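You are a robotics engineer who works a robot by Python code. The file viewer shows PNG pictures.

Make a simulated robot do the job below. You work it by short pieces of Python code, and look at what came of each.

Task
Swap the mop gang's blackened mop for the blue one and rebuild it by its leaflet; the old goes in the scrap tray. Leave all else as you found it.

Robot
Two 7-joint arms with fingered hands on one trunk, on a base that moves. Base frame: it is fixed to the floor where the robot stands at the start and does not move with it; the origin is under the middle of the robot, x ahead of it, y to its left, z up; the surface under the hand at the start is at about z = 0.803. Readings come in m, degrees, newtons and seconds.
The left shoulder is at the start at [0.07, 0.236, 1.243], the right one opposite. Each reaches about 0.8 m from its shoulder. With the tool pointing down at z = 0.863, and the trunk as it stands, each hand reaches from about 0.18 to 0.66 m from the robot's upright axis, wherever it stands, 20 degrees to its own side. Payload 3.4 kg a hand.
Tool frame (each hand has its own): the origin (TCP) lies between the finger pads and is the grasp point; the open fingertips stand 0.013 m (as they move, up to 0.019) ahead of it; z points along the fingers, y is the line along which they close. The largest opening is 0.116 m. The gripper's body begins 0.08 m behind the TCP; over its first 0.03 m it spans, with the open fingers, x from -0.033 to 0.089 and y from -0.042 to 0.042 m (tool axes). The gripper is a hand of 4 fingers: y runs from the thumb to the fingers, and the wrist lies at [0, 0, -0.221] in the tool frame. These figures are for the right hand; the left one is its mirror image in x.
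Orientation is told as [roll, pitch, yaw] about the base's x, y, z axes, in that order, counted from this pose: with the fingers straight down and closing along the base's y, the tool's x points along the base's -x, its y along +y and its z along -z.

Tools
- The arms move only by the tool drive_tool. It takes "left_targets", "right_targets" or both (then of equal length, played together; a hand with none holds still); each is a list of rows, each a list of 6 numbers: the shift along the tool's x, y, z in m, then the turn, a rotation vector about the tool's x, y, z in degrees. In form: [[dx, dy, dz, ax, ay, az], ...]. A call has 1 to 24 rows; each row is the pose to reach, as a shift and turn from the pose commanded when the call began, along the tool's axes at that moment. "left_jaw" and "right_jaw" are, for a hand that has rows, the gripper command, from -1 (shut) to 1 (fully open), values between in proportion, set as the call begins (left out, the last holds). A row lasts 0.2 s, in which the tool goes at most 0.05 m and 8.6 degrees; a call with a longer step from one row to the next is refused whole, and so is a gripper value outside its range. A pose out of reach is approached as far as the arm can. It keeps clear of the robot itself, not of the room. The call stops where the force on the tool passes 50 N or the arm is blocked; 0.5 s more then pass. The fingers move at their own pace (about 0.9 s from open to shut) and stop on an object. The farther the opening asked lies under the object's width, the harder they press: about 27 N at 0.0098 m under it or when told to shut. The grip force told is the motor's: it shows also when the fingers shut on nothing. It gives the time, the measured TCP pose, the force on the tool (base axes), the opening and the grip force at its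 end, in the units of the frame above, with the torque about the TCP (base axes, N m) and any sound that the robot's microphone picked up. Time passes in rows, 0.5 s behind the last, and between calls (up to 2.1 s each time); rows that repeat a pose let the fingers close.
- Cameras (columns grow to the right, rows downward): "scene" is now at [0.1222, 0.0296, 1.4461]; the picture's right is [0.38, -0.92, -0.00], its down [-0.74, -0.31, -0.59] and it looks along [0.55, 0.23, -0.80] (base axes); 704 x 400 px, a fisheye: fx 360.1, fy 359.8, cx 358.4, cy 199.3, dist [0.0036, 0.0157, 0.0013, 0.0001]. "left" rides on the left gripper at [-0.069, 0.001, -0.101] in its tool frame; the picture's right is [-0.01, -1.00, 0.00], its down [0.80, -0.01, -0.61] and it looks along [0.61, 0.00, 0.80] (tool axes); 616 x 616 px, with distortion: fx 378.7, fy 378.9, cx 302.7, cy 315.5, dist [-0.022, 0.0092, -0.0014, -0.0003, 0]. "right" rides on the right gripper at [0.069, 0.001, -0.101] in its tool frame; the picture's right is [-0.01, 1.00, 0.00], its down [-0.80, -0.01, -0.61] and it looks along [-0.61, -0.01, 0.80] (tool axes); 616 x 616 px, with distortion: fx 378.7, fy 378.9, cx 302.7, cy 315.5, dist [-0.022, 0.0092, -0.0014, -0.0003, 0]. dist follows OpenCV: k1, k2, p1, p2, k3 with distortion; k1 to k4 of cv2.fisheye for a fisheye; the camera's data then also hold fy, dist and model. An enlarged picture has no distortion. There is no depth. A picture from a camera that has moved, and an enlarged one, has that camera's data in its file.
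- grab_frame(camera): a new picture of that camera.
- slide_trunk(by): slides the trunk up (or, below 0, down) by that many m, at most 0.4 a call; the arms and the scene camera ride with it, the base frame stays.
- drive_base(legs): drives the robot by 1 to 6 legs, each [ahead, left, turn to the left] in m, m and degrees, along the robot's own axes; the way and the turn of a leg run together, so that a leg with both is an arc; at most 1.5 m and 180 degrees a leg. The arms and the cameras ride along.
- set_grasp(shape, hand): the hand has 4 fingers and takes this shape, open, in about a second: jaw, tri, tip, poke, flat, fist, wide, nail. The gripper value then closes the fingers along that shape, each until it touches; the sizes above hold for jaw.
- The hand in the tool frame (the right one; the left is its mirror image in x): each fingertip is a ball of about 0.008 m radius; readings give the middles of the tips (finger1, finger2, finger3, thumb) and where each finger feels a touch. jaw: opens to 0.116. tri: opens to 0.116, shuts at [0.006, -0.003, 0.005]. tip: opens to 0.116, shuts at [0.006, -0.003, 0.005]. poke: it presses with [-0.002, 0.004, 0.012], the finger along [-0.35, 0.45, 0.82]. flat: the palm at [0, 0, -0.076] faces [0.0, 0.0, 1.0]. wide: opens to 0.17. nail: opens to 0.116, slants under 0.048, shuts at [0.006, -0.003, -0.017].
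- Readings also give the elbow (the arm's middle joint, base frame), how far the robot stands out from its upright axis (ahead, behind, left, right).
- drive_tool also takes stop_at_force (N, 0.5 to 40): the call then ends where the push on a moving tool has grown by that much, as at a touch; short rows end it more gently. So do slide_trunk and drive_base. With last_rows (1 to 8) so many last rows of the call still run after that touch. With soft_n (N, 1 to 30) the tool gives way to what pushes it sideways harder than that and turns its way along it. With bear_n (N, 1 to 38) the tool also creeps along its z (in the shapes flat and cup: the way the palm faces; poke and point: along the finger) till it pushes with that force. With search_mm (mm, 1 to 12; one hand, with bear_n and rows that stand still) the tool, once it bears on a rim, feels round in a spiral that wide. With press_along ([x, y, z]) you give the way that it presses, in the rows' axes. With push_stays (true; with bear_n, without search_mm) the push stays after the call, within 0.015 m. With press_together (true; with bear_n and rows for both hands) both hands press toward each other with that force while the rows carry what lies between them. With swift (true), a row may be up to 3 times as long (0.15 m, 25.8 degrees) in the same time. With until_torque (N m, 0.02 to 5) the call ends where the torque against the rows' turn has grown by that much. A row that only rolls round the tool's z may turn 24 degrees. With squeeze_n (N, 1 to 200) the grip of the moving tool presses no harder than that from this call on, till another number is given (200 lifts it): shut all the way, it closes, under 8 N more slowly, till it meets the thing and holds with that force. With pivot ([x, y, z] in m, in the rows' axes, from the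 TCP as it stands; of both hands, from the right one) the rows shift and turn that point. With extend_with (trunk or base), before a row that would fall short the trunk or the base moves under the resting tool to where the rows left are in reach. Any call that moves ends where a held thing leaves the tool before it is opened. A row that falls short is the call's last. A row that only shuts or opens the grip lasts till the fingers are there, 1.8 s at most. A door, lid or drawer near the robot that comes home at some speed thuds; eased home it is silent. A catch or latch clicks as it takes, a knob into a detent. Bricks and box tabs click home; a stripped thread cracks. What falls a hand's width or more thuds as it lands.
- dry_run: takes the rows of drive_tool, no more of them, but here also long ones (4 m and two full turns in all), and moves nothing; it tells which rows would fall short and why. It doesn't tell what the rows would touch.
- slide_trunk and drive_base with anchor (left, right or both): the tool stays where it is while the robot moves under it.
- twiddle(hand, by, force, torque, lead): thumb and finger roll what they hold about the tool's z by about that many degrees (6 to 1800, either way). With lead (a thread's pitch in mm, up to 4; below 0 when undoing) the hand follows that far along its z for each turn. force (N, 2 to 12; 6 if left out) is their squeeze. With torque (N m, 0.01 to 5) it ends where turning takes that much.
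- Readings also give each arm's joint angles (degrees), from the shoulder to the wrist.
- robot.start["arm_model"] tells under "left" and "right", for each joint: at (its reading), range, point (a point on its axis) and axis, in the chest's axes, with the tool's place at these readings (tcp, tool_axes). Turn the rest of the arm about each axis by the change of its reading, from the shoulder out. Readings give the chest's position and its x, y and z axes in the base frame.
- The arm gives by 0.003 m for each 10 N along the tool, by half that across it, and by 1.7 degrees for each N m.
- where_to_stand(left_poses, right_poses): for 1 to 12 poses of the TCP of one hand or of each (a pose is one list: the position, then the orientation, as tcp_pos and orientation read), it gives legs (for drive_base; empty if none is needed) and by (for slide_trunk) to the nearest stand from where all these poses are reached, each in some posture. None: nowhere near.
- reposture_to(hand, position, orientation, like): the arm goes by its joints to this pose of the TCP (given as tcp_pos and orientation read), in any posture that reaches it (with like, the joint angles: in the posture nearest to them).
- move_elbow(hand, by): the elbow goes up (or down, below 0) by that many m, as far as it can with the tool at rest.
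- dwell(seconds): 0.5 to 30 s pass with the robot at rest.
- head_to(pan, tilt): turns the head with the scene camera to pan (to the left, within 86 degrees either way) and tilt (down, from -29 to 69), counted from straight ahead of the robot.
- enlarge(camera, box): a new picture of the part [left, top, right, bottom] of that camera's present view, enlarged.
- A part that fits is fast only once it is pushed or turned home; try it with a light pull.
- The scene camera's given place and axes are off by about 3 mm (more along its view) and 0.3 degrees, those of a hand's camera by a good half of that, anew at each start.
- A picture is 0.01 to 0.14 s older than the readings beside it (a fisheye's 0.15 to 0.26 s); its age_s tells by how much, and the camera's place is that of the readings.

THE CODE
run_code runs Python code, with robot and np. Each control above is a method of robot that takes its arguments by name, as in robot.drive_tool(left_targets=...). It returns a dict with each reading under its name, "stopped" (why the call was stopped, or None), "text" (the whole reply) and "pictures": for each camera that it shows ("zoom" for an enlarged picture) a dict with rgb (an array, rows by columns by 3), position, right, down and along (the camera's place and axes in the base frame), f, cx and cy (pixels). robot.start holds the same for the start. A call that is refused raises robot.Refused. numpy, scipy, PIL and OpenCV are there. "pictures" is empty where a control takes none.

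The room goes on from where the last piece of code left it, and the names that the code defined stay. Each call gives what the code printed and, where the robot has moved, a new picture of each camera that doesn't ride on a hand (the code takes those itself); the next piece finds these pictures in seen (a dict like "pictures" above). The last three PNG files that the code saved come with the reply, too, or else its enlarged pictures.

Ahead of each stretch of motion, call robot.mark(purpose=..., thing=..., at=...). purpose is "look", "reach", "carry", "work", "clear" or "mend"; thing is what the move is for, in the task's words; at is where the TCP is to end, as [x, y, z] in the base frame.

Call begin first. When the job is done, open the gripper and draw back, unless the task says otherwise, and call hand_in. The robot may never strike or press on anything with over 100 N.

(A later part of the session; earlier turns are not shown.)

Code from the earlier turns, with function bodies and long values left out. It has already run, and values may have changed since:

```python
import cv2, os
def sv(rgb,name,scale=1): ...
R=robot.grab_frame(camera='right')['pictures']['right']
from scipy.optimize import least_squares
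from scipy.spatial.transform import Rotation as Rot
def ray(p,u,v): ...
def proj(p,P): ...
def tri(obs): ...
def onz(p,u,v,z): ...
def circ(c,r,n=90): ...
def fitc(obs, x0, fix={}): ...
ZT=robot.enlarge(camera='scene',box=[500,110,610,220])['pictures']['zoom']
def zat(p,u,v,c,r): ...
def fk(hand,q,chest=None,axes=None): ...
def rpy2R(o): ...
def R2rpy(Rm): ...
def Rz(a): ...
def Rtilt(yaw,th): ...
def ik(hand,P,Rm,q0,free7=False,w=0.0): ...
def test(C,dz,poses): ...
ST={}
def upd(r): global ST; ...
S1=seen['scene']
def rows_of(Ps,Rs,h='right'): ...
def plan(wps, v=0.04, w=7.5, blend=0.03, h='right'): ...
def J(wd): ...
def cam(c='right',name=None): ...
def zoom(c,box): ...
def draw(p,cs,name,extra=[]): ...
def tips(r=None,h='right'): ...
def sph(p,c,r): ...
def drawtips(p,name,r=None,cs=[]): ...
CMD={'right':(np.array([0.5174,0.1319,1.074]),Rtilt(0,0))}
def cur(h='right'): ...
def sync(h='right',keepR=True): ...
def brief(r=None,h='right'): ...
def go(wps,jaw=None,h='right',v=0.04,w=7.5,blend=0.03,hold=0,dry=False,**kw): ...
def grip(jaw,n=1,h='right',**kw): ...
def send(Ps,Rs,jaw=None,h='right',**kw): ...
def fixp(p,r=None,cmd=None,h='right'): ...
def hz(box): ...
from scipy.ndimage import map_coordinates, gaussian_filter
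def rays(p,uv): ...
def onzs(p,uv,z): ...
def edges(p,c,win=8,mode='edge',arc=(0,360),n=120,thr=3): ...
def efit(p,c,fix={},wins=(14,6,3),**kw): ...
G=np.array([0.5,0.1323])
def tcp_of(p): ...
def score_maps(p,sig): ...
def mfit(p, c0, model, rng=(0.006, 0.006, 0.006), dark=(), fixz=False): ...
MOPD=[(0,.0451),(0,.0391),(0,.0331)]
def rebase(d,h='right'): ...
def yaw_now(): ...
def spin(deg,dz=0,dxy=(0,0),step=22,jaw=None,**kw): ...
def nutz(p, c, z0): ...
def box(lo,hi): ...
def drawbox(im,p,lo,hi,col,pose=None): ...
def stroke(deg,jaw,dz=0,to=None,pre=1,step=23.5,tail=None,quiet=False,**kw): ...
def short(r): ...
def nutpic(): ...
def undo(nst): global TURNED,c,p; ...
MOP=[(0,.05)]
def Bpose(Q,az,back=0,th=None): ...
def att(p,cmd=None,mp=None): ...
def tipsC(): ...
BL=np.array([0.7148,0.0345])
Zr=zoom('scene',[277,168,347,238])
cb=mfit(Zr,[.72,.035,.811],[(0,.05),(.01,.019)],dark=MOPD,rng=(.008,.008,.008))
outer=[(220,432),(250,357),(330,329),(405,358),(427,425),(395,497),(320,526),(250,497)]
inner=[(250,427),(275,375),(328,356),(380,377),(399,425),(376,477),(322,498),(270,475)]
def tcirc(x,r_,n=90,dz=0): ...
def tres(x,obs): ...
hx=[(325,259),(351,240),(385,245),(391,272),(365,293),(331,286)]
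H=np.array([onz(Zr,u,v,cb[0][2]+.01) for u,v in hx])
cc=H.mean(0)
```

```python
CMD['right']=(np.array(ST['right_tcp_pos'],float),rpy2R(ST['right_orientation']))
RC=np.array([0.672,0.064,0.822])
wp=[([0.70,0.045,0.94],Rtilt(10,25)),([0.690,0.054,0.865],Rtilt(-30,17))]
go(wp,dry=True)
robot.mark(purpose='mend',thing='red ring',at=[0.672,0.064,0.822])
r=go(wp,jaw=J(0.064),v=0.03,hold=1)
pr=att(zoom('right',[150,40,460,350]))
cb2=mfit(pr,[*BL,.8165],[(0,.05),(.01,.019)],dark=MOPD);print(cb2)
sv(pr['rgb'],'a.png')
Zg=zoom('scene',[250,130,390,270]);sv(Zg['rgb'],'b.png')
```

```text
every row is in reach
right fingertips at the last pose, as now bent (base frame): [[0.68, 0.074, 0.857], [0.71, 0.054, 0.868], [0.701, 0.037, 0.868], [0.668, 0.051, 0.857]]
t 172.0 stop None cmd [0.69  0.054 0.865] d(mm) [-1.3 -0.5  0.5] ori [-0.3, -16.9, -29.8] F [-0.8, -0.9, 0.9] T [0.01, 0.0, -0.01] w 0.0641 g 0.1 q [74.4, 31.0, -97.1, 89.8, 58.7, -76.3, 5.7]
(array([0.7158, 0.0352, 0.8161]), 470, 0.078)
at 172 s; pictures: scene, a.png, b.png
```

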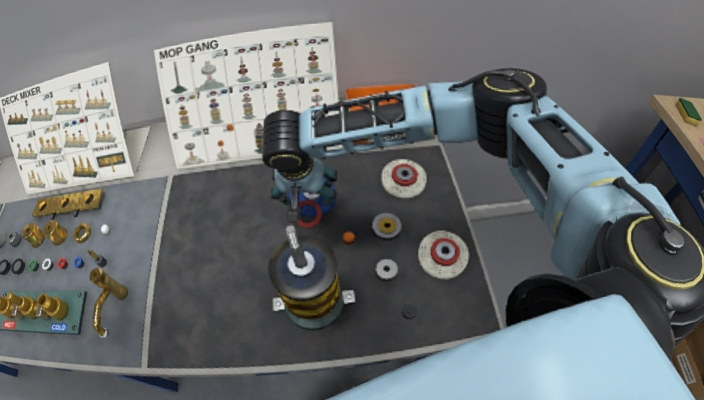

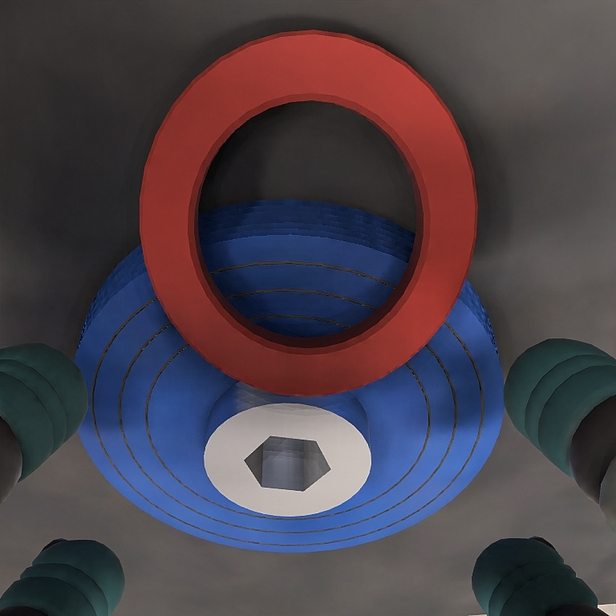

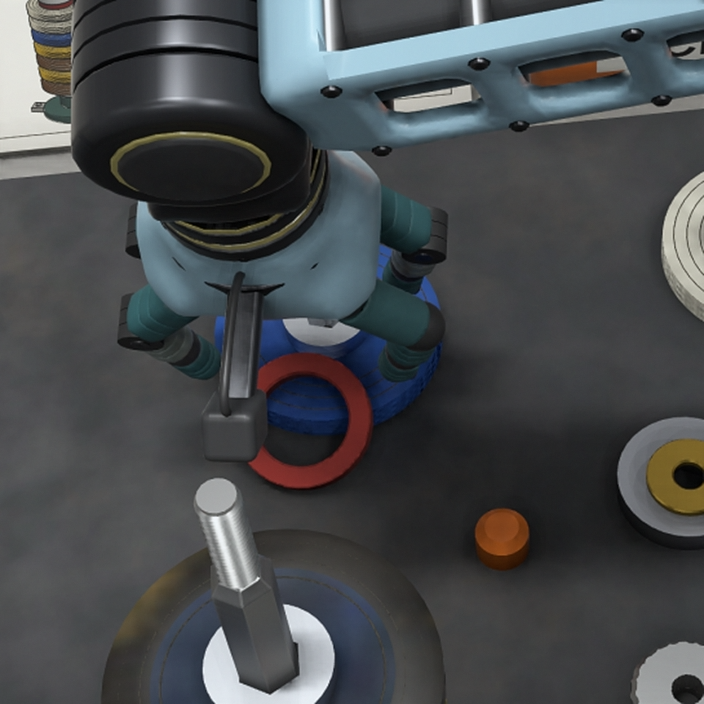

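```python
def redpts(p,minlen=100):
    im=np.asarray(p['rgb'],float);m=((im[:,:,0]>1.7*im[:,:,1])&(im[:,:,0]>1.5*im[:,:,2])&(im[:,:,0]>35)).astype(np.uint8)
    m=cv2.morphologyEx(m,cv2.MORPH_OPEN,np.ones((3,3),np.uint8))
    cs,hh=cv2.findContours(m,cv2.RETR_CCOMP,cv2.CHAIN_APPROX_NONE)
    cs=sorted([c_[:,0].astype(float) for c_ in cs if len(c_)>minlen],key=len,reverse=True);return cs
def sil_res(x,p,pts,r_,outer,dzs=(-.0007,-.0093)):
    Rm=Rot.from_rotvec([x[3],x[4],0]).as_matrix();nn=Rm[:,2];d=rays(p,pts);oo=np.array(p['position']);e=[]
    for dz in dzs:
        c0=x[:3]+nn*dz;P=oo+d*(((c0-oo)@nn)/(d@nn))[:,None];e.append(np.linalg.norm(P-c0,axis=1)-r_)
    e=np.array(e);return (e.min(0) if outer else e.max(0))*1000
Zr2=dict(Zr);Zr2['position']=Zr['position']+(cb2[0]-cb[0])
ca=redpts(pr);cb_=redpts(Zr2)
print([len(c_) for c_ in ca],[len(c_) for c_ in cb_])
def rr(y):
    x=y[:5];return np.r_[sil_res(x,pr,ca[0][::5],.029,True),sil_res(x,pr,ca[1][::5],y[5],False),.5*sil_res(x,Zr2,cb_[0][::5],.029,True),.5*sil_res(x,Zr2,cb_[1][::5],y[5],False)]
s=least_squares(rr,np.r_[RC,-.15,-.28,.02],x_scale=[1e-3]*3+[.05]*2+[1e-3],loss='soft_l1',f_scale=.2);print(s.x,np.std(s.fun))
RN=Rot.from_rotvec([s.x[3],s.x[4],0]).as_matrix()[:,2];print('tilt',np.degrees(np.arccos(RN[2])),'az',np.degrees(np.arctan2(RN[1],RN[0])),'dir from blue',np.degrees(np.arctan2(*(s.x[:2]-cb2[0][:2])[::-1])),np.linalg.norm(s.x[:2]-cb2[0][:2]))
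RC=s.x[:3].copy()
print('lowest',tcirc(s.x[:5],.029,90,-.01)[:,2].min())
```

```text
[1002, 656] [590, 385, 258]
[ 0.6708  0.0668  0.8226 -0.2438 -0.3628  0.0201] 0.36035378197543405
tilt 25.040525666973856 az 146.1010392847685 dir from blue 144.92852212988163 0.05506232161567871
lowest 0.8012706207478107
at 172 s; pictures: none, as the robot has not moved
```

```python
RH=Rtilt(-34,20);Cc=RC-RN*0.0045;T_=Cc-RH[:,2]*0.004;print(T_)
r=go([(T_+[0.003,-0.002,0.022],RH),(T_+[0,0,0.007],RH)],v=0.015,blend=0.008)
r=go([(T_+[0,0,-0.004],RH)],v=0.002,stop_at_force=1.8)
print(tipsC())
pr=att(zoom('right',[150,130,460,440]))
cb3=mfit(pr,cb2[0],[(0,.05),(.01,.019)],dark=MOPD);print(cb3)
```

```text
[0.6712 0.0665 0.8223]
t 173.6 stop None cmd [0.6712 0.0665 0.8293] d(mm) [-0.4 -1.4  0.5] ori [-0.3, -20.0, -33.7] F [-0.5, -0.5, -0.5] T [-0.01, 0.02, 0.01] w 0.0641 g 0.1 q [70.2, 27.6, -99.7, 89.7, 51.3, -76.4, 16.1]
t 175.3 stop stopped in row 6 (right hand): the force on the tool changed by as much as was asked; the commanded pose now lies on the row's line, as far along as the tool got cmd [0.6712 0.0665 0.8234] d(mm) [-0.7  0.5 -0. ] ori [-0.2, -20.0, -33.7] F [-0.3, 0.4, -0.7] T [-0.02, -0.02, 0.0] w 0.0641 g 0.1 q [69.5, 27.2, -99.7, 88.8, 50.8, -75.8, 16.0]
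    ["stopped in row 6 (right hand): the force on the tool changed by as much as was asked; the commanded pose now lies on the row's line, as far along as the tool got"]
[[0.6794 0.1089 0.812 ]
 [0.7096 0.089  0.8255]
 [0.6646 0.022  0.8258]
 [0.6367 0.0419 0.8118]]
(array([0.7155, 0.0346, 0.8173]), 349, 0.081)
at 175 s; pictures: scene, 204_zoom.png
```

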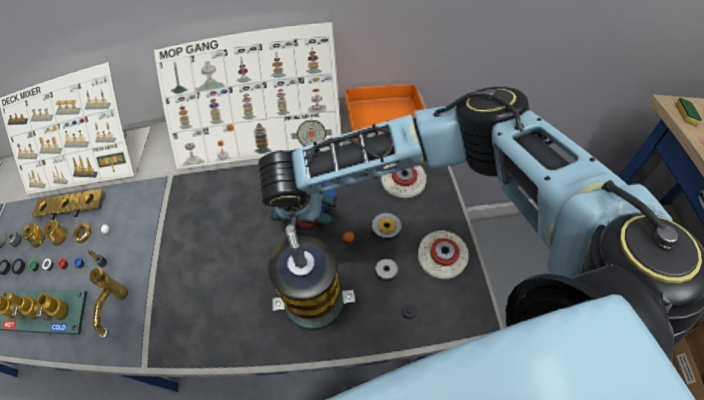

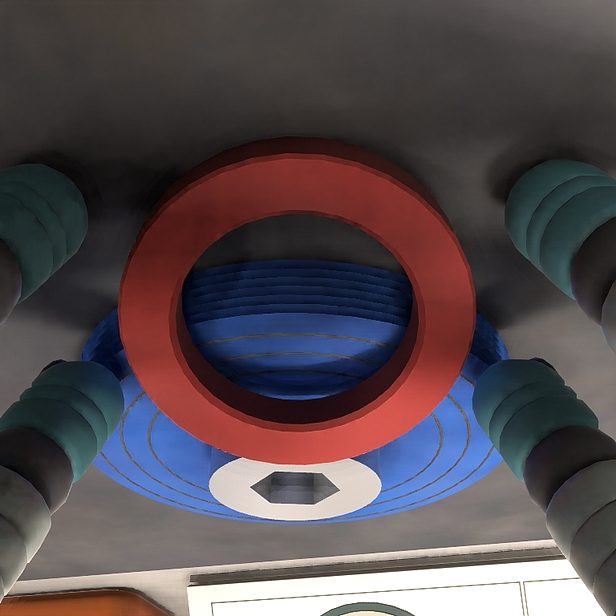

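```python
P,Rc=cur()
r=go([(P+[0,0,0.0005],None)],jaw=J(0.034),hold=2,squeeze_n=16)
print(r['right_fingertips'])
pr=att(zoom('right',[150,130,460,440]))
def ringfit(p,x0):
    ca=redpts(p)
    f=lambda x: np.r_[sil_res(x,p,ca[0][::5],.029,True),sil_res(x,p,ca[1][::5],.0201,False)]
    s=least_squares(f,np.array(x0,float),x_scale=[1e-3]*3+[.05]*2,loss='cauchy',f_scale=.2)
    return s.x,Rot.from_rotvec([s.x[3],s.x[4],0]).as_matrix()[:,2],np.median(np.abs(s.fun))
x,nn,e=ringfit(pr,np.r_[RC,-.24,-.36]);Rm=rpy2R(r['right_orientation']);print(x,e,'in tool',Rm.T@(x[:3]-cur()[0]),Rm.T@nn)
```

```text
t 176.7 stop None cmd [0.6712 0.0665 0.8239] d(mm) [-1.   1.9  0.7] ori [-0.2, -20.1, -33.7] F [-0.9, 0.7, 3.1] T [-0.02, -0.04, 0.02] w 0.0426 g 16.1 q [69.5, 27.2, -99.7, 88.9, 50.8, -75.9, 16.1]
    ['left_mean force: [0.14, 0.31, -0.05]', 'right_mean force: [-0.31, 0.7, 1.99]', 'right_touch: [[0.0159, 0.0237, 0.0041], [-0.0162, 0.0262, 0.0053], [-0.016, -0.0248, 0.0052], [0.0161, -0.0234, 0.0037]]']
[[0.0189, 0.0279, 0.0042], [-0.0193, 0.0285, 0.0038], [-0.02, -0.0283, 0.0043], [0.019, -0.0282, 0.0043]]
[ 0.6711  0.0662  0.8243 -0.2365 -0.3108] 0.14707948182952207 in tool [-0.0002 -0.0003 -0.0003] [ 0.039   0.0203 -0.999 ]
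at 177 s; pictures: scene, 207_zoom.png
```

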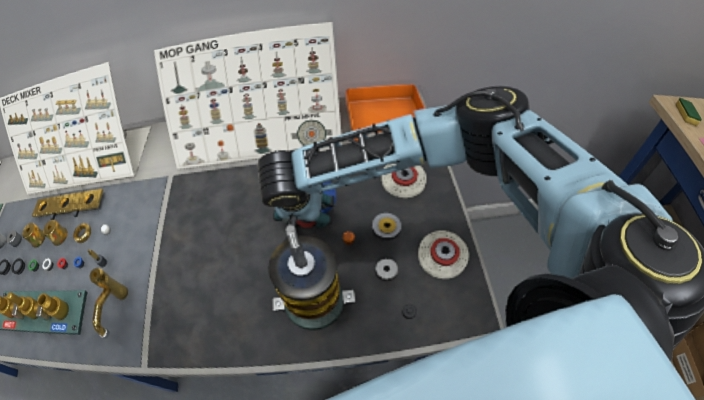

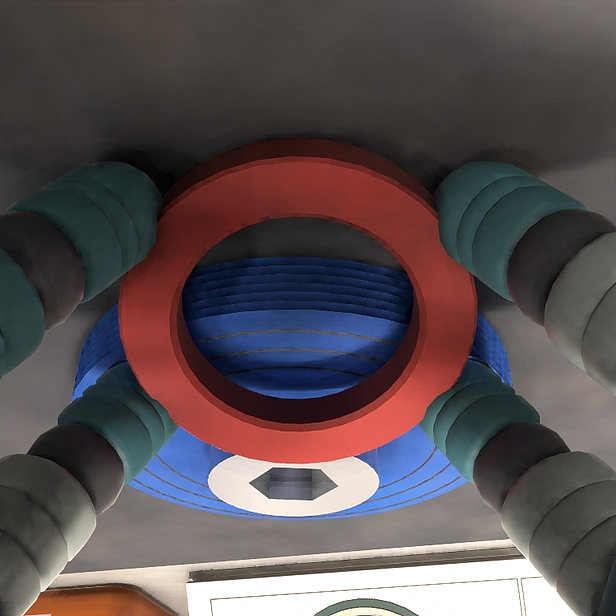

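```python
BL=np.array([0.7155,0.0348])
robot.mark(purpose='mend',thing='red ring',at=[*BL,0.829])
P,Rc=cur()
r=go([(P+[0,0,0.02],Rtilt(-34,14)),([*BL,0.846],Rtilt(-30,2))],v=0.015,w=4,blend=0.01,hold=1)
pr=att(zoom('right',[130,100,480,450]))
x,nn,e=ringfit(pr,np.r_[cur()[0],0,0]);Rm=rpy2R(r['right_orientation']);print(x,e,'in tool',Rm.T@(x[:3]-cur()[0]),'normal',nn)
cb3=mfit(pr,[*BL,.8165],[(0,.05)],dark=MOPD);print(cb3)
draw(pr,[(*cb3[0],.05),(*cb3[0][:2],cb3[0][2]+.01,.019)],'a.png')
```

```text
t 178.6 stop None cmd [0.7155 0.0348 0.846 ] d(mm) [-1.  -0.4 -0.8] ori [0.3, -2.2, -29.8] F [-0.1, -0.7, -0.2] T [0.02, -0.02, -0.01] w 0.0426 g 16.4 q [70.7, 27.3, -89.8, 68.6, 74.7, -74.6, -16.8]
    ['right_touch: [[0.0164, 0.0235, 0.0037], [-0.0155, 0.0245, 0.005], [-0.0156, -0.0251, 0.0038], [0.017, -0.0226, 0.0043]]']
[ 0.7155  0.0342  0.846  -0.0521 -0.075 ] 0.1131534869541137 in tool [-0.0003 -0.0005  0.    ] normal [-0.0749  0.052   0.9958]
(array([0.7157, 0.0348, 0.8173]), 236, 0.067)
at 179 s; pictures: scene, a.png
```

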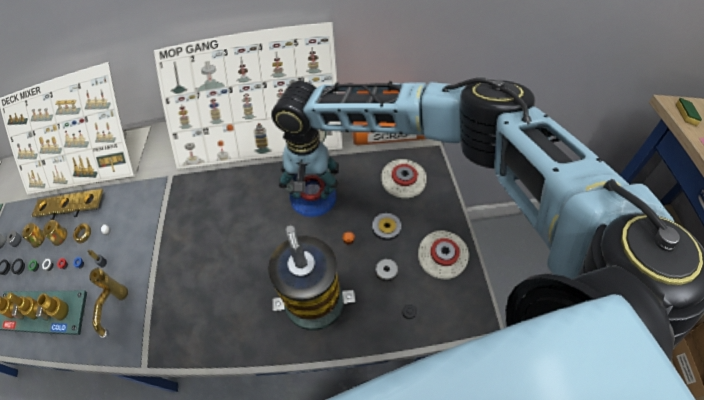

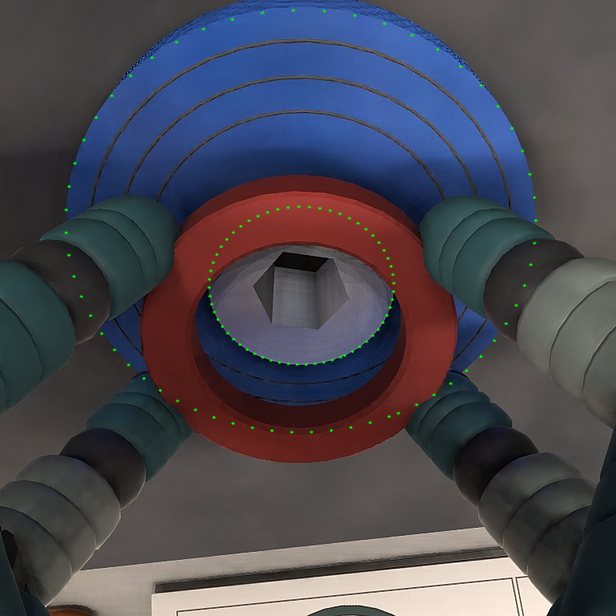

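```python
r=go([([.7157,.0352,0.839],Rtilt(-30,-2.5)),([.7157,.0352,0.826],None)],v=0.003,w=2,blend=0.002,stop_at_force=2)
pr=att(zoom('right',[130,100,480,450]))
x,nn,e=ringfit(pr,np.r_[cur()[0],0,0]);print(x,e,'normal',nn)
cb3=mfit(pr,[*BL,.8165],[(0,.05)],dark=MOPD);print(cb3)
```

```text
t 180.8 stop stopped in row 8 (right hand): the force on the tool changed by as much as was asked; the commanded pose now lies on the row's line, as far along as the tool got cmd [0.7157 0.0352 0.8315] d(mm) [ 1.6  1.1 -0. ] ori [0.0, 2.3, -29.6] F [0.1, -0.2, 0.1] T [0.0, 0.0, 0.0] w 0.0419 g 16.2 q [69.0, 23.7, -88.1, 59.7, 78.5, -75.5, -23.3]
    ['right_touch: [[0.0153, 0.024, 0.0033], [-0.0155, 0.0243, 0.0044], [-0.0166, -0.0242, 0.0036], [0.0158, -0.0236, 0.0038]]', "stopped in row 8 (right hand): the force on the tool changed by as much as was asked; the commanded pose now lies on the row's line, as far along as the tool got"]
[ 0.7157  0.0345  0.8313 -0.0152 -0.0004] 0.13481937129954796 normal [-0.0004  0.0152  0.9999]
(array([0.7147, 0.0347, 0.8176]), 253, 0.089)
at 181 s; pictures: scene, 213_zoom.png
```

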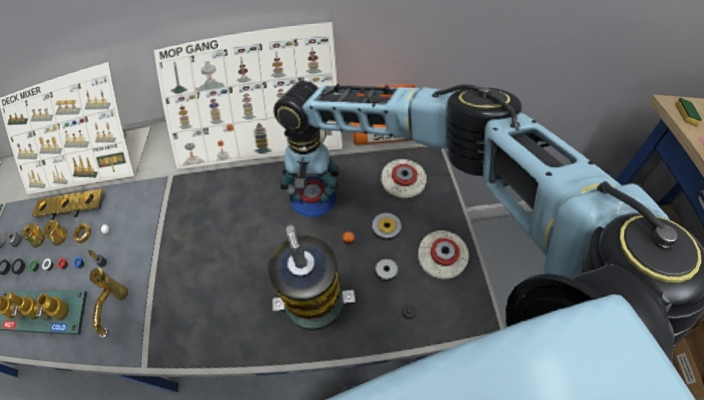

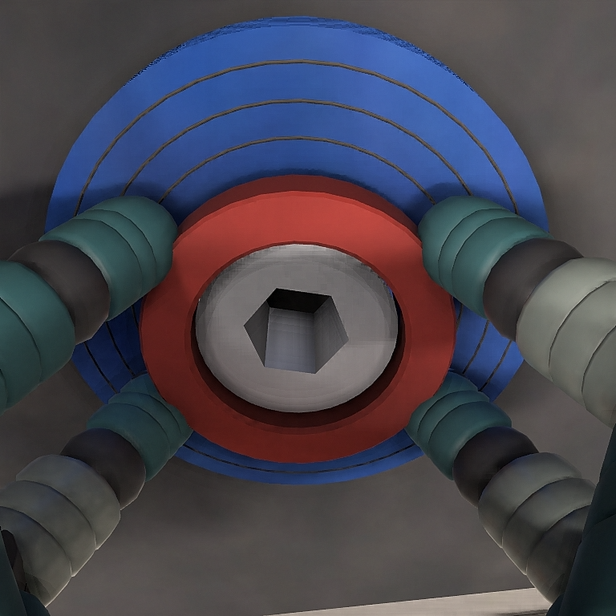

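```python
robot.mark(purpose='clear',thing='red ring',at=[.7157,.035,0.87])
P,Rc=cur()
r=send([P+[0,0,.001]],[Rc],J(0.066));brief()
pr=att(zoom('right',[130,100,480,450]))
x,nn,e=ringfit(pr,np.r_[cur()[0]-[0,0,.004],0,0]);print(x,e,'normal',nn)
cb3=mfit(pr,[*BL,.8175],[(0,.05)],dark=MOPD);print(cb3);sv(pr['rgb'],'b.png')
ZK=0.9660
QK=np.array([*G,ZK-0.006])
robot.mark(purpose='reach',thing='blackened mop',at=list(Bpose(QK,90)[0]))
r=go([([.712,.032,.87],Rtilt(-25,2)),Bpose([.62,-0.02,0.98],45,th=30),Bpose(QK+[0,0,.012],90,0.075),Bpose(QK,90,0.022)],jaw=1,v=0.04,blend=0.025,hold=1)
p=att(zoom('right',[70,60,540,520]))
draw(p,[(*G,ZK-.001,.05),(*G,ZK-.0135,.05),(*G,ZK+.01,.019),(*G,1.0707,.0049)],'a.png')
print(tipsC())
```

```text
t 181.9 stop None cmd [0.7157 0.0352 0.8325] d(mm) [-0.6  1.3 -1.2] ori [0.0, 2.4, -29.7] F [0.3, -1.1, -0.7] T [-0.01, 0.03, -0.02] w 0.0647 g 0.1 q [68.9, 23.7, -88.1, 60.0, 78.5, -75.5, -23.1]
[ 0.7156  0.0335  0.8272 -0.0044 -0.0013] 0.12157181435581803 normal [-0.0013  0.0044  1.    ]
(array([0.7156, 0.0333, 0.818 ]), 288, 0.091)
t 186.8 stop None cmd [0.5    0.1262 0.9916] d(mm) [-4.5  2.  -1. ] ori [0.1, -47.0, 90.1] F [-0.2, 0.7, 0.2] T [-0.02, 0.02, 0.01] w 0.1159 g 0.1 q [69.0, 71.1, -88.3, 133.4, 102.0, -41.7, -131.8]
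[[0.4346 0.1167 0.9748]
 [0.4347 0.1427 1.0025]
 [0.5659 0.1431 1.0018]
 [0.566  0.117  0.9737]]
at 187 s; pictures: scene, b.png, a.png
```

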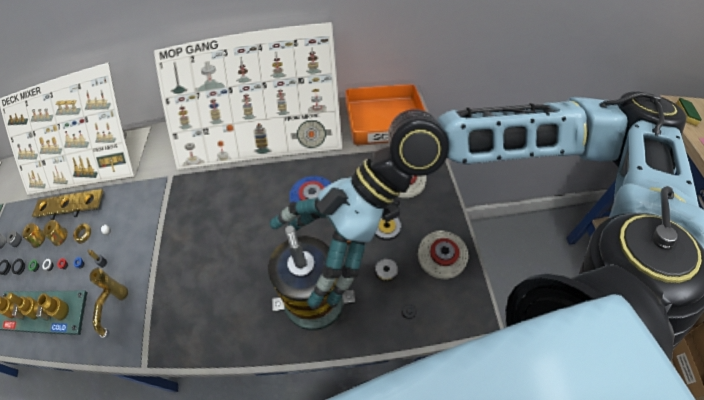

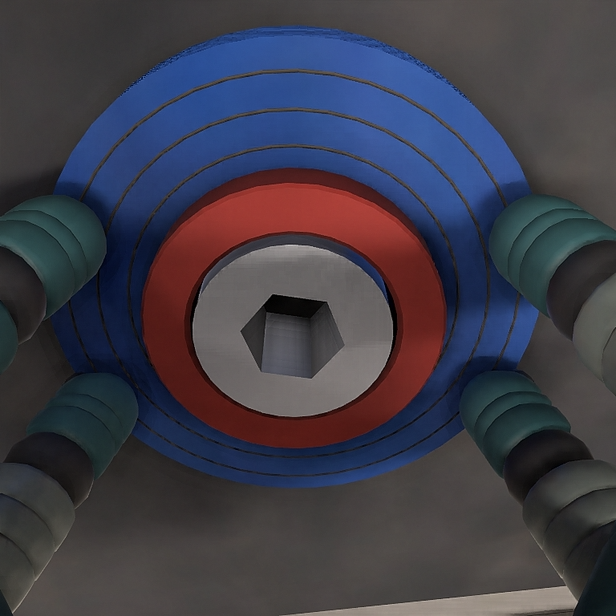

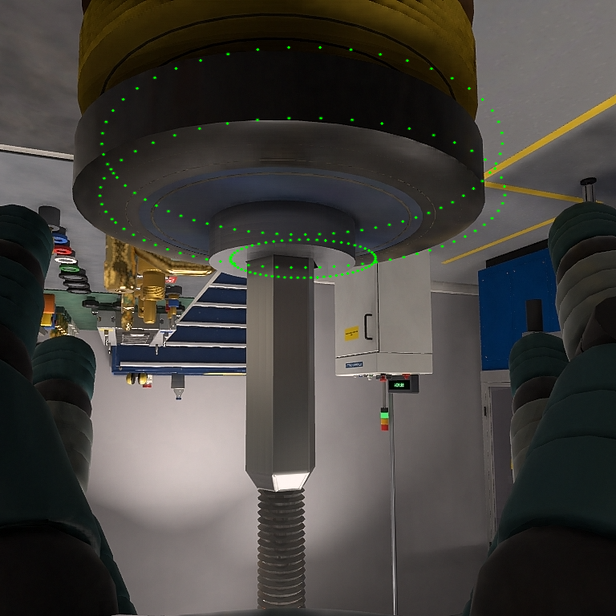

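```python
def blackfit(p,c0): return mfit(p,c0,[(0,.05),(.01,.019)],rng=(.008,.006,.004))
print(blackfit(p,[.504,.131,ZK]))
rebase([0.0042,-0.0015,0])
r=go([Bpose(QK,90)],v=0.012)
p=att(zoom('right',[70,60,540,520]))
c=blackfit(p,[*G,ZK]);print(c,tipsC())
draw(p,[(*c[0],.05),(*c[0][:2],c[0][2]-.0135,.05),(*c[0][:2],c[0][2]+.01,.019)],'a.png')
```

```text
(array([0.5054, 0.1316, 0.967 ]), 177, 0.214)
t 187.9 stop None cmd [0.5    0.1423 0.9766] d(mm) [ 2.4 -0.1 -1.7] ori [0.2, -47.0, 90.1] F [0.0, 0.9, 0.1] T [-0.03, 0.05, 0.02] w 0.1159 g 0.2 q [67.8, 66.8, -89.4, 130.6, 98.6, -40.2, -129.8]
(array([0.4984, 0.1313, 0.9673]), 203, 0.342) [[0.4346 0.1327 0.9599]
 [0.4347 0.1587 0.9876]
 [0.5659 0.1592 0.9867]
 [0.566  0.1332 0.9586]]
at 188 s; pictures: scene, a.png
```

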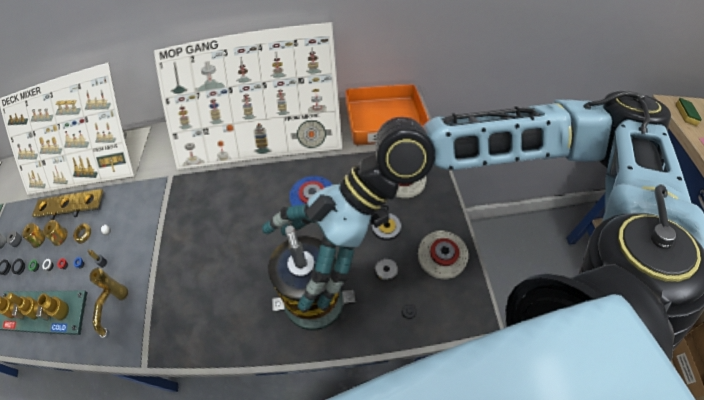

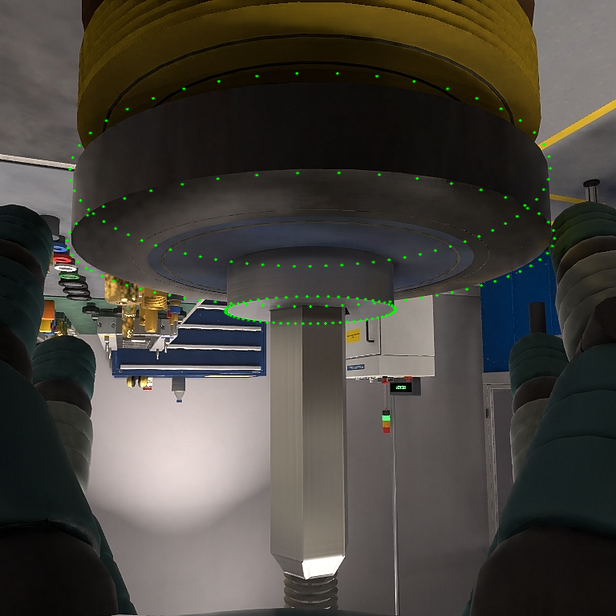

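```python
rebase([-0.0015,-0.0005,0.001])
r=go([Bpose(QK,90)],jaw=J(0.034),hold=5,squeeze_n=20)
print(tipsC())
p=att(zoom('right',[70,60,540,520]))
Rm=rpy2R(r['right_orientation'])
import re
def touches(r):
    l=[x for x in r['text'].split('\n') if x.startswith('right_touch')]
    if not l: return []
    return [cur()[0]+rpy2R(r['right_orientation'])@np.array(eval(m)) for m in re.findall(r'\[[-0-9., e]+\]',l[0])]
print(touches(r));c=blackfit(p,[*G,ZK]);print(c)
```

```text
t 189.7 stop None cmd [0.5    0.1423 0.9766] d(mm) [ 0.3 -1.4 -2.2] ori [0.1, -47.0, 90.1] F [-0.2, -0.1, -0.5] T [0.02, 0.04, 0.02] w 0.0719 g 20.5 q [67.7, 67.2, -89.4, 131.1, 98.3, -40.1, -129.7]
    ['left_mean force: [-0.18, -0.01, 0.22]', 'right_mean force: [0.14, 0.29, 0.03]', 'right_touch: [[0.0183, 0.05, 0.0008], -, -, [0.0191, -0.0498, 0.0026]]']
[[0.444  0.133  0.9598]
 [0.4851 0.1561 0.9892]
 [0.5149 0.1564 0.9895]
 [0.5534 0.1332 0.9587]]
[array([0.45  , 0.1303, 0.9628]), array([0.5498, 0.1314, 0.9608])]
(array([0.5003, 0.1305, 0.9672]), 199, 0.32)
at 190 s; pictures: scene, 224_zoom.png
```

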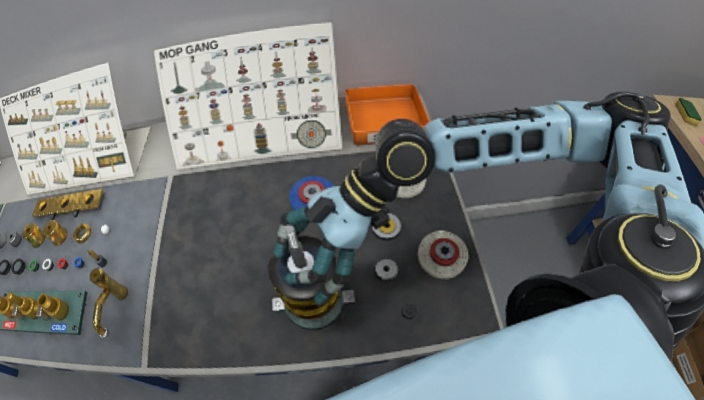

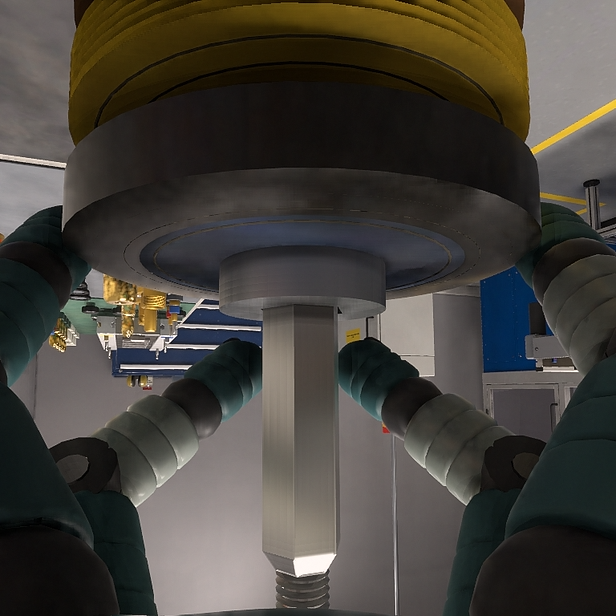

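```python
robot.mark(purpose='carry',thing='blackened mop',at=[0.86,-0.235,0.835])
P,Rc=cur()
r=go([(P+[0,0,0.132],None)],v=0.007,stop_at_force=8)
p=att(zoom('right',[70,60,540,520]));c=blackfit(p,[*G,ZK+.132]);print(c,touches(r))
ZT2=zoom('scene',[335,65,445,175])
```

```text
t 195.7 stop None cmd [0.5    0.1423 1.1086] d(mm) [ 1.6 -3.3  1.2] ori [0.0, -47.0, 90.1] F [0.3, 0.0, -1.5] T [-0.03, 0.02, -0.01] w 0.0646 g 19.8 q [84.1, 69.5, -77.5, 135.5, 115.1, -54.0, -120.2]
    ['right_touch: [[0.0184, 0.0512, 0.0007], -, -, [0.0188, -0.0477, 0.0022]]']
(array([0.4991, 0.1313, 1.0991]), 205, 0.315) [array([0.4488, 0.1302, 1.0947]), array([0.5477, 0.1312, 1.0934])]
at 196 s; pictures: scene, 227_zoom.png, 228_zoom.png
```

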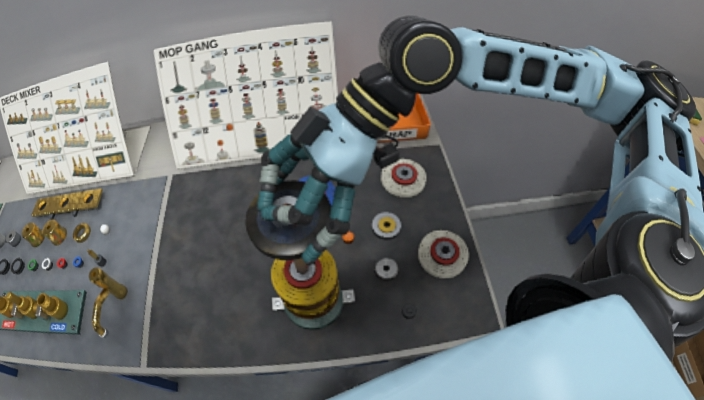

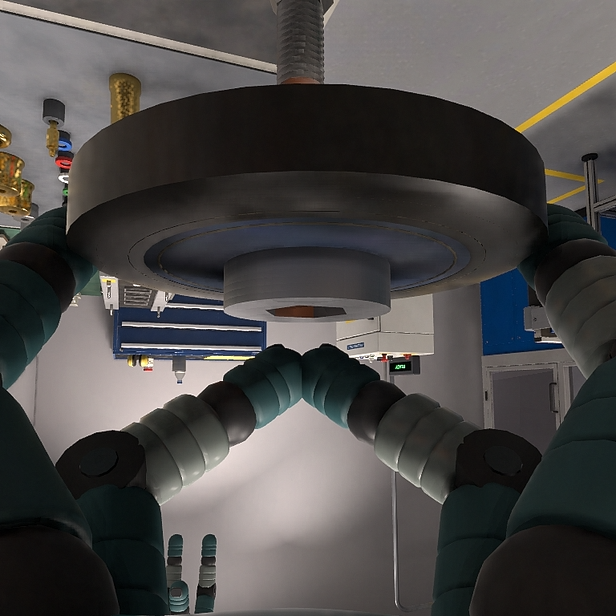

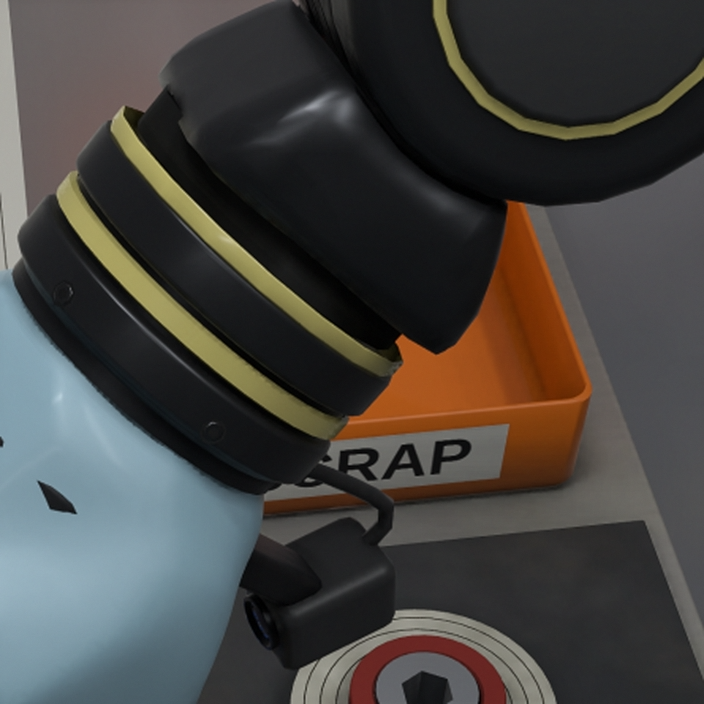

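```python
sv(R['rgb'][260:390,130:280],'a.png',5)
sv(S1['rgb'][75:160,335:445],'b.png',7)
```

```text
at 196 s; pictures: a.png, b.png
```

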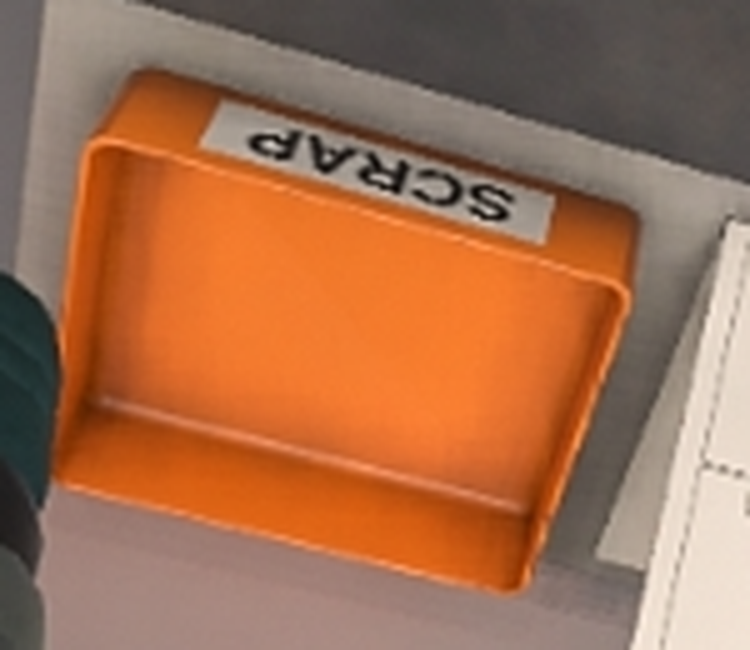

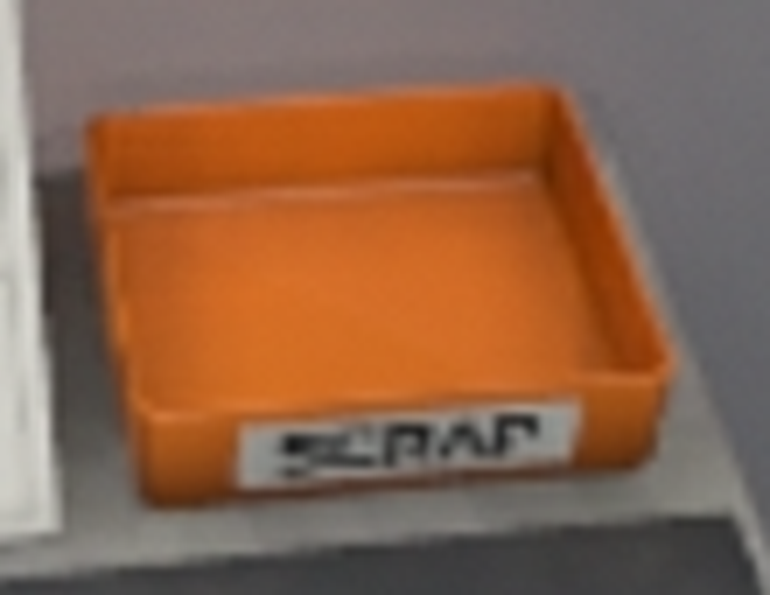

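```python
TR={}
for n,a_,b_,c_ in [('FR',(88,135),(678,372),(466,516)),('FL',(634,285),(133,420),(95,321)),('BL',(526,597),(86,117),(233,163)),('BR',(47,482),(562,81),(585,325))]:
    X,e=tri([(R,130+a_[0]/5-.4,260+a_[1]/5-.4),(S1,335+b_[0]/7-.43,75+b_[1]/7-.43),(ZT,*c_)]);TR[n]=X;print(n,X,e, 'R only',onz(R,130+a_[0]/5-.4,260+a_[1]/5-.4,.851))
TC=np.mean(list(TR.values()),0);print(TC,np.linalg.norm(TR['FR']-TR['FL']),np.linalg.norm(TR['FR']-TR['BR']))
print('bottom front',onz(R,130+140/5,260+68/5,.803),onz(R,130+640/5,260+212/5,.803))
nv=np.array([np.cos(np.radians(-20.5)),np.sin(np.radians(-20.5))]);tv=np.array([-nv[1],nv[0]])
QT=TC[:2]-0.008*nv
for az,th in [(-20,47),(-20,42),(-10,42)]:
    wp=[Bpose([.58,0.03,1.09],65),Bpose([.72,-0.14,0.98],15),Bpose([*QT,.90],az,th=th),Bpose([*QT,.818],az,th=th)]
    print(az,th);go(wp,dry=True)
```

```text
FR [ 0.7479 -0.2903  0.8463] [0.0048, 0.0019, 0.0034] R only [ 0.7435 -0.2928  0.851 ]
FL [ 0.8217 -0.1153  0.8358] [0.0047, 0.0015, 0.0034] R only [ 0.8074 -0.1169  0.851 ]
BL [ 0.9738 -0.172   0.8423] [0.0039, 0.0004, 0.0042] R only [ 0.9645 -0.1735  0.851 ]
BR [ 0.9046 -0.3469  0.8474] [0.0046, 0.0016, 0.0033] R only [ 0.9004 -0.3495  0.851 ]
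[ 0.862  -0.2311  0.8429] 0.1902282515801731 0.16664174517238736
bottom front [ 0.7474 -0.2904  0.803 ] [ 0.8109 -0.119   0.803 ]
-20 47
every row is in reach
right fingertips at the last pose, as now bent (base frame): [[0.877, -0.176, 0.818], [0.881, -0.231, 0.85], [0.877, -0.241, 0.85], [0.84, -0.278, 0.819]]
-20 42
every row is in reach
right fingertips at the last pose, as now bent (base frame): [[0.877, -0.176, 0.818], [0.883, -0.232, 0.848], [0.879, -0.242, 0.848], [0.84, -0.278, 0.819]]
-10 42
every row is in reach
right fingertips at the last pose, as now bent (base frame): [[0.868, -0.174, 0.818], [0.883, -0.227, 0.848], [0.881, -0.238, 0.848], [0.849, -0.28, 0.819]]
at 196 s; pictures: scene
```

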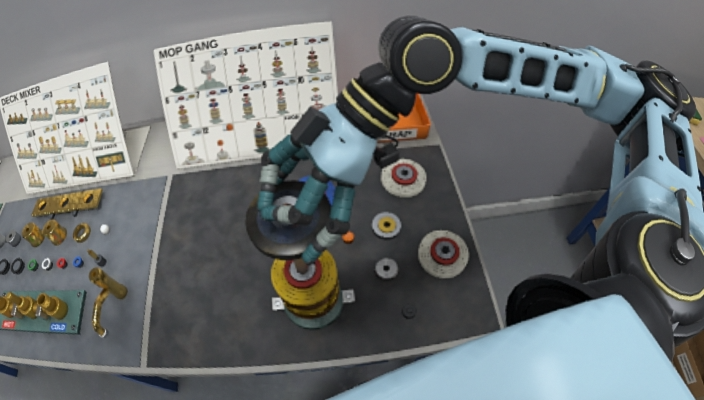

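```python
QT=0.866*nv+0.081*tv;print(QT)
r=go([Bpose([.57,0.03,1.09],68),Bpose([.70,-0.14,0.97],18),Bpose([*QT,.90],-17,th=45),Bpose([*QT,.872],-20,th=44)],v=0.03,w=6,hold=1)
p=att(zoom('right',[20,30,596,560]));sv(p['rgb'],'a.png');print(touches(r))
Zg=zoom('scene',[330,60,460,190]);sv(Zg['rgb'],'b.png')
```

```text
[ 0.8395 -0.2274]
t 201.4 stop None cmd [ 0.8498 -0.2311  0.8881] d(mm) [ 3.6 -1.  -0.7] ori [0.2, -44.2, -19.9] F [-0.2, -0.5, -1.9] T [0.01, 0.02, -0.01] w 0.0643 g 19.6 q [66.1, 46.3, -85.2, 58.8, 44.2, -37.7, -33.3]
    ['right_touch: [[0.0188, 0.0517, 0.0018], -, -, [0.0184, -0.0484, 0.0015]]']
[array([ 0.8557, -0.1783,  0.8738]), array([ 0.822 , -0.2725,  0.8741])]
at 201 s; pictures: scene, a.png, b.png
```

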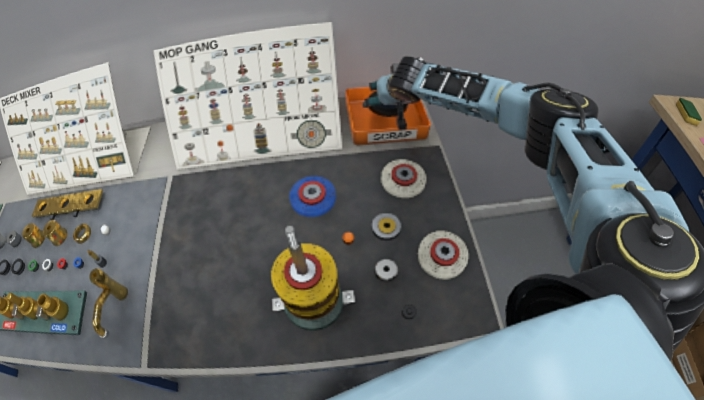

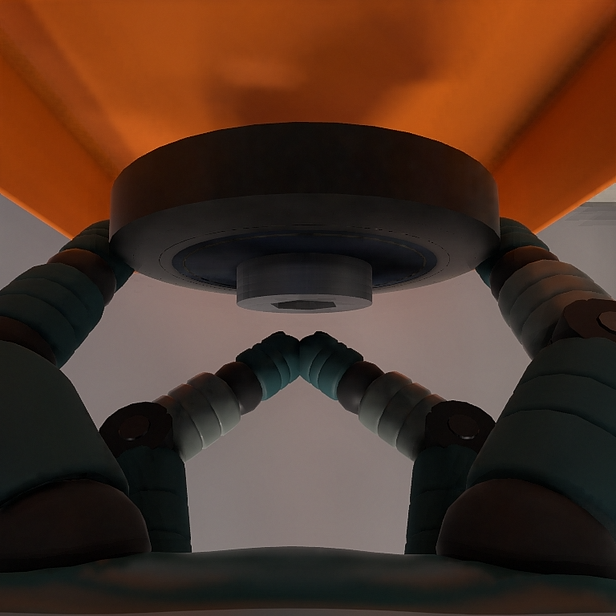

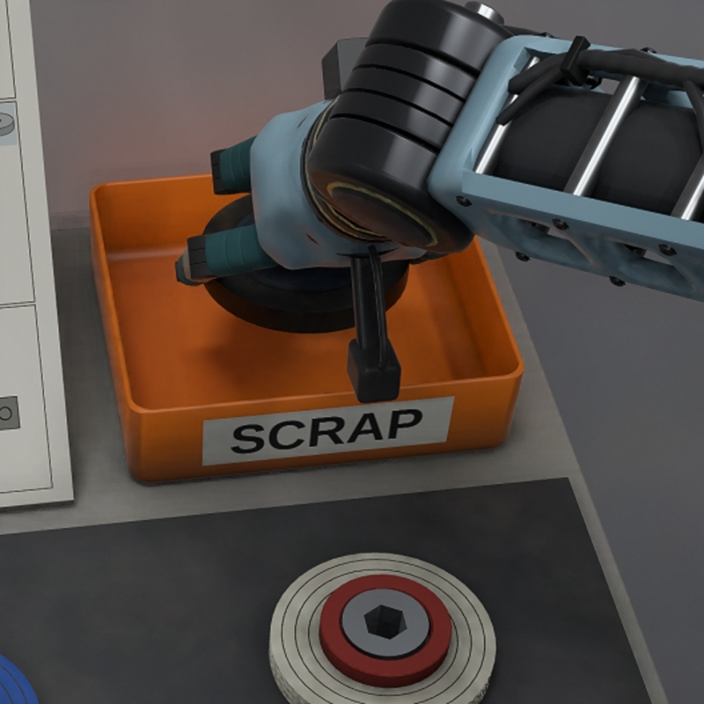

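```python
for n,u,v,z in [('mop near bottom',297,333,.8705-.006),('rim front',300,397,.848-.006),('wall foot',300,468,.803-.006),('rim back',200,178,.848-.006),('rimFL',130,412,.842),('rimFR',524,374,.842)]:
    X=onz(Zg,u,v,z);print(n,round(X[:2]@nv,4),round(X[:2]@tv,4))
```

```text
mop near bottom 0.8226 0.0996
rim front 0.8038 0.0999
wall foot 0.8012 0.0973
rim back 0.9692 0.1234
rimFL 0.8042 0.1801
rimFR 0.8056 -0.008
at 201 s; pictures: none, as the robot has not moved
```

```python
QT=QT-0.002*nv
r=go([Bpose([*QT,.803],-20,th=44)],v=0.005,stop_at_force=2.5)
print(touches(r))
p=att(zoom('right',[20,30,596,560]));sv(p['rgb'],'a.png')
Zg=zoom('scene',[330,60,460,190]);sv(Zg['rgb'],'b.png')
```

```text
t 205.0 stop stopped in row 16 (right hand): the force on the tool changed by as much as was asked; the commanded pose now lies on the row's line, as far along as the tool got cmd [ 0.8482 -0.2305  0.8292] d(mm) [ 4.2  0.5 -0.1] ori [0.1, -44.1, -19.8] F [-0.1, 0.1, -1.1] T [-0.02, -0.02, 0.03] w 0.0638 g 20.4 q [60.7, 39.0, -85.1, 46.6, 41.9, -30.1, -32.5]
    ['right_touch: [[0.0179, 0.0523, 0.0006], -, -, [0.0188, -0.0486, 0.0022]]', "stopped in row 16 (right hand): the force on the tool changed by as much as was asked; the commanded pose now lies on the row's line, as far along as the tool got"]
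[array([ 0.8541, -0.1771,  0.8164]), array([ 0.8205, -0.2722,  0.8145])]
at 205 s; pictures: scene, a.png, b.png
```

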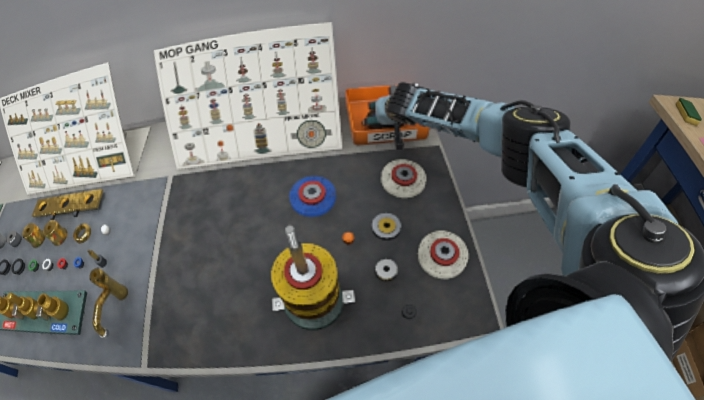

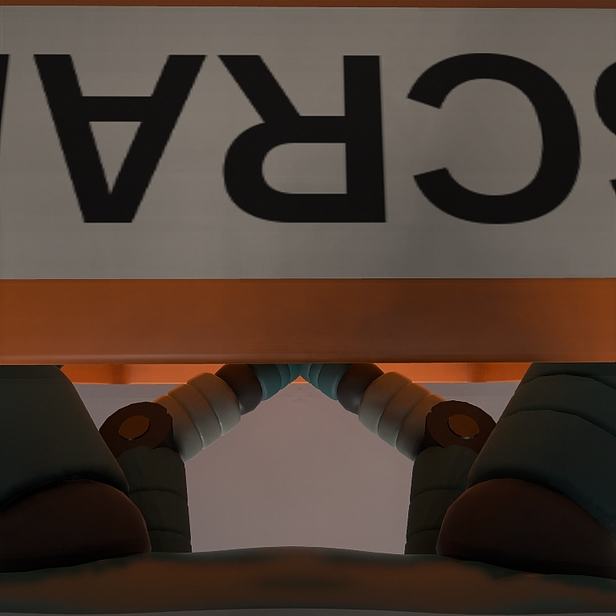

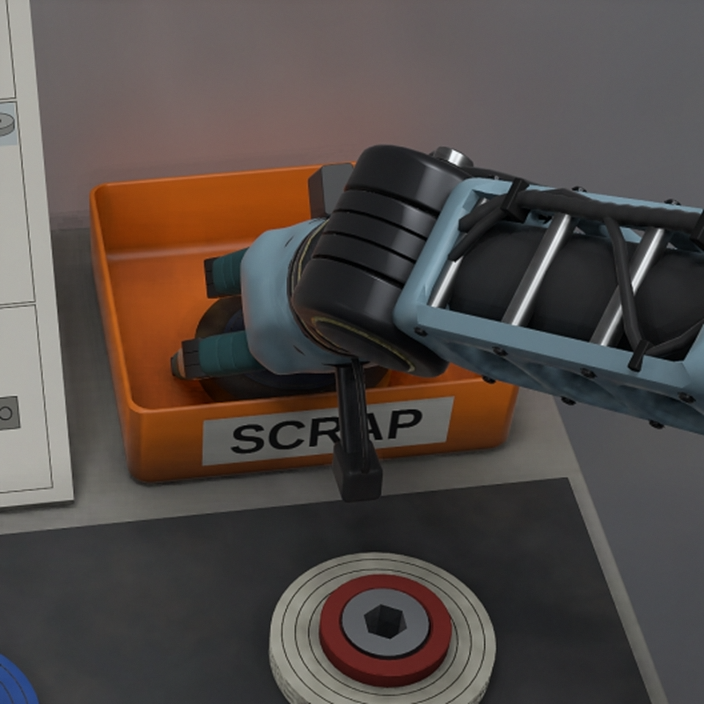

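```python
robot.mark(purpose='clear',thing='blackened mop',at=list(Bpose([*QT,.90],-20,th=44)[0]))
grip(J(0.112))
BL=np.array([0.7153,0.0343])
robot.mark(purpose='reach',thing='blue mop with its ring',at=[*BL,0.818])
r=go([Bpose([*QT,.895],-20,th=44),([0.745,-0.13,0.93],Rtilt(-8,24)),([0.716,0.02,0.90],Rtilt(8,2)),([*BL,0.842],Rtilt(9,0))],jaw=1,v=0.04,blend=0.025,hold=1)
p=att(zoom('right',[130,90,480,440]));c=mfit(p,[*BL,.817],MOP,dark=MOPD);print(c)
def hexang(p,c,R_=0.0100,dz=0.0102):
    M=score_maps(p,1.2);best=[]
    for a in np.arange(0,60,.5):
        V=np.array([[c[0]+R_*np.cos(np.radians(a+60*k)),c[1]+R_*np.sin(np.radians(a+60*k)),c[2]+dz] for k in range(7)])
        pts=np.vstack([V[k]+(V[k+1]-V[k])*s for k in range(6) for s in np.linspace(0,1,12,endpoint=False)])
        uv=proj(p,pts);best.append((map_coordinates(M,[uv[:,1],uv[:,0]],order=1).mean(),a,V))
    b=max(best,key=lambda t:t[0]);return b[1],b[2]
a_,V=hexang(p,c[0]);print('hex',a_)
draw(p,[(*c[0],.05)],'a.png',extra=list(V))
Zg=zoom('scene',[330,60,460,190]);sv(Zg['rgb'],'b.png')
Zg=zoom('scene',[260,215,350,325]);sv(Zg['rgb'],'c.png')
```

```text
t 206.7 stop None cmd [ 0.8482 -0.2305  0.8292] d(mm) [4.  0.3 0.3] ori [0.1, -44.1, -19.8] F [0.5, 0.4, 0.1] T [-0.01, 0.0, -0.02] w 0.1111 g 0.2 q [60.7, 39.1, -85.1, 46.7, 42.1, -30.0, -32.6]
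    ['left_mean force: [-0.06, 0.08, 0.12]', 'right_mean force: [0.25, -0.1, -0.11]']
    tips [[0.0185, 0.0636, 0.0048], [-0.0191, 0.0645, 0.0049], [-0.0186, -0.0637, 0.0056], [0.0189, -0.0636, 0.0052]]
t 210.9 stop None cmd [0.7153 0.0343 0.842 ] d(mm) [ 3.  -0.9 -1.7] ori [-0.3, 0.1, 9.3] F [-0.5, 1.3, -0.7] T [0.01, 0.01, -0.02] w 0.1152 g 0.0 q [68.9, 25.6, -87.1, 63.8, 75.3, -76.1, -59.7]
(array([0.7137, 0.0372, 0.8192]), 374, 0.085)
hex 51.0
at 211 s; pictures: scene, a.png, b.png, c.png
```

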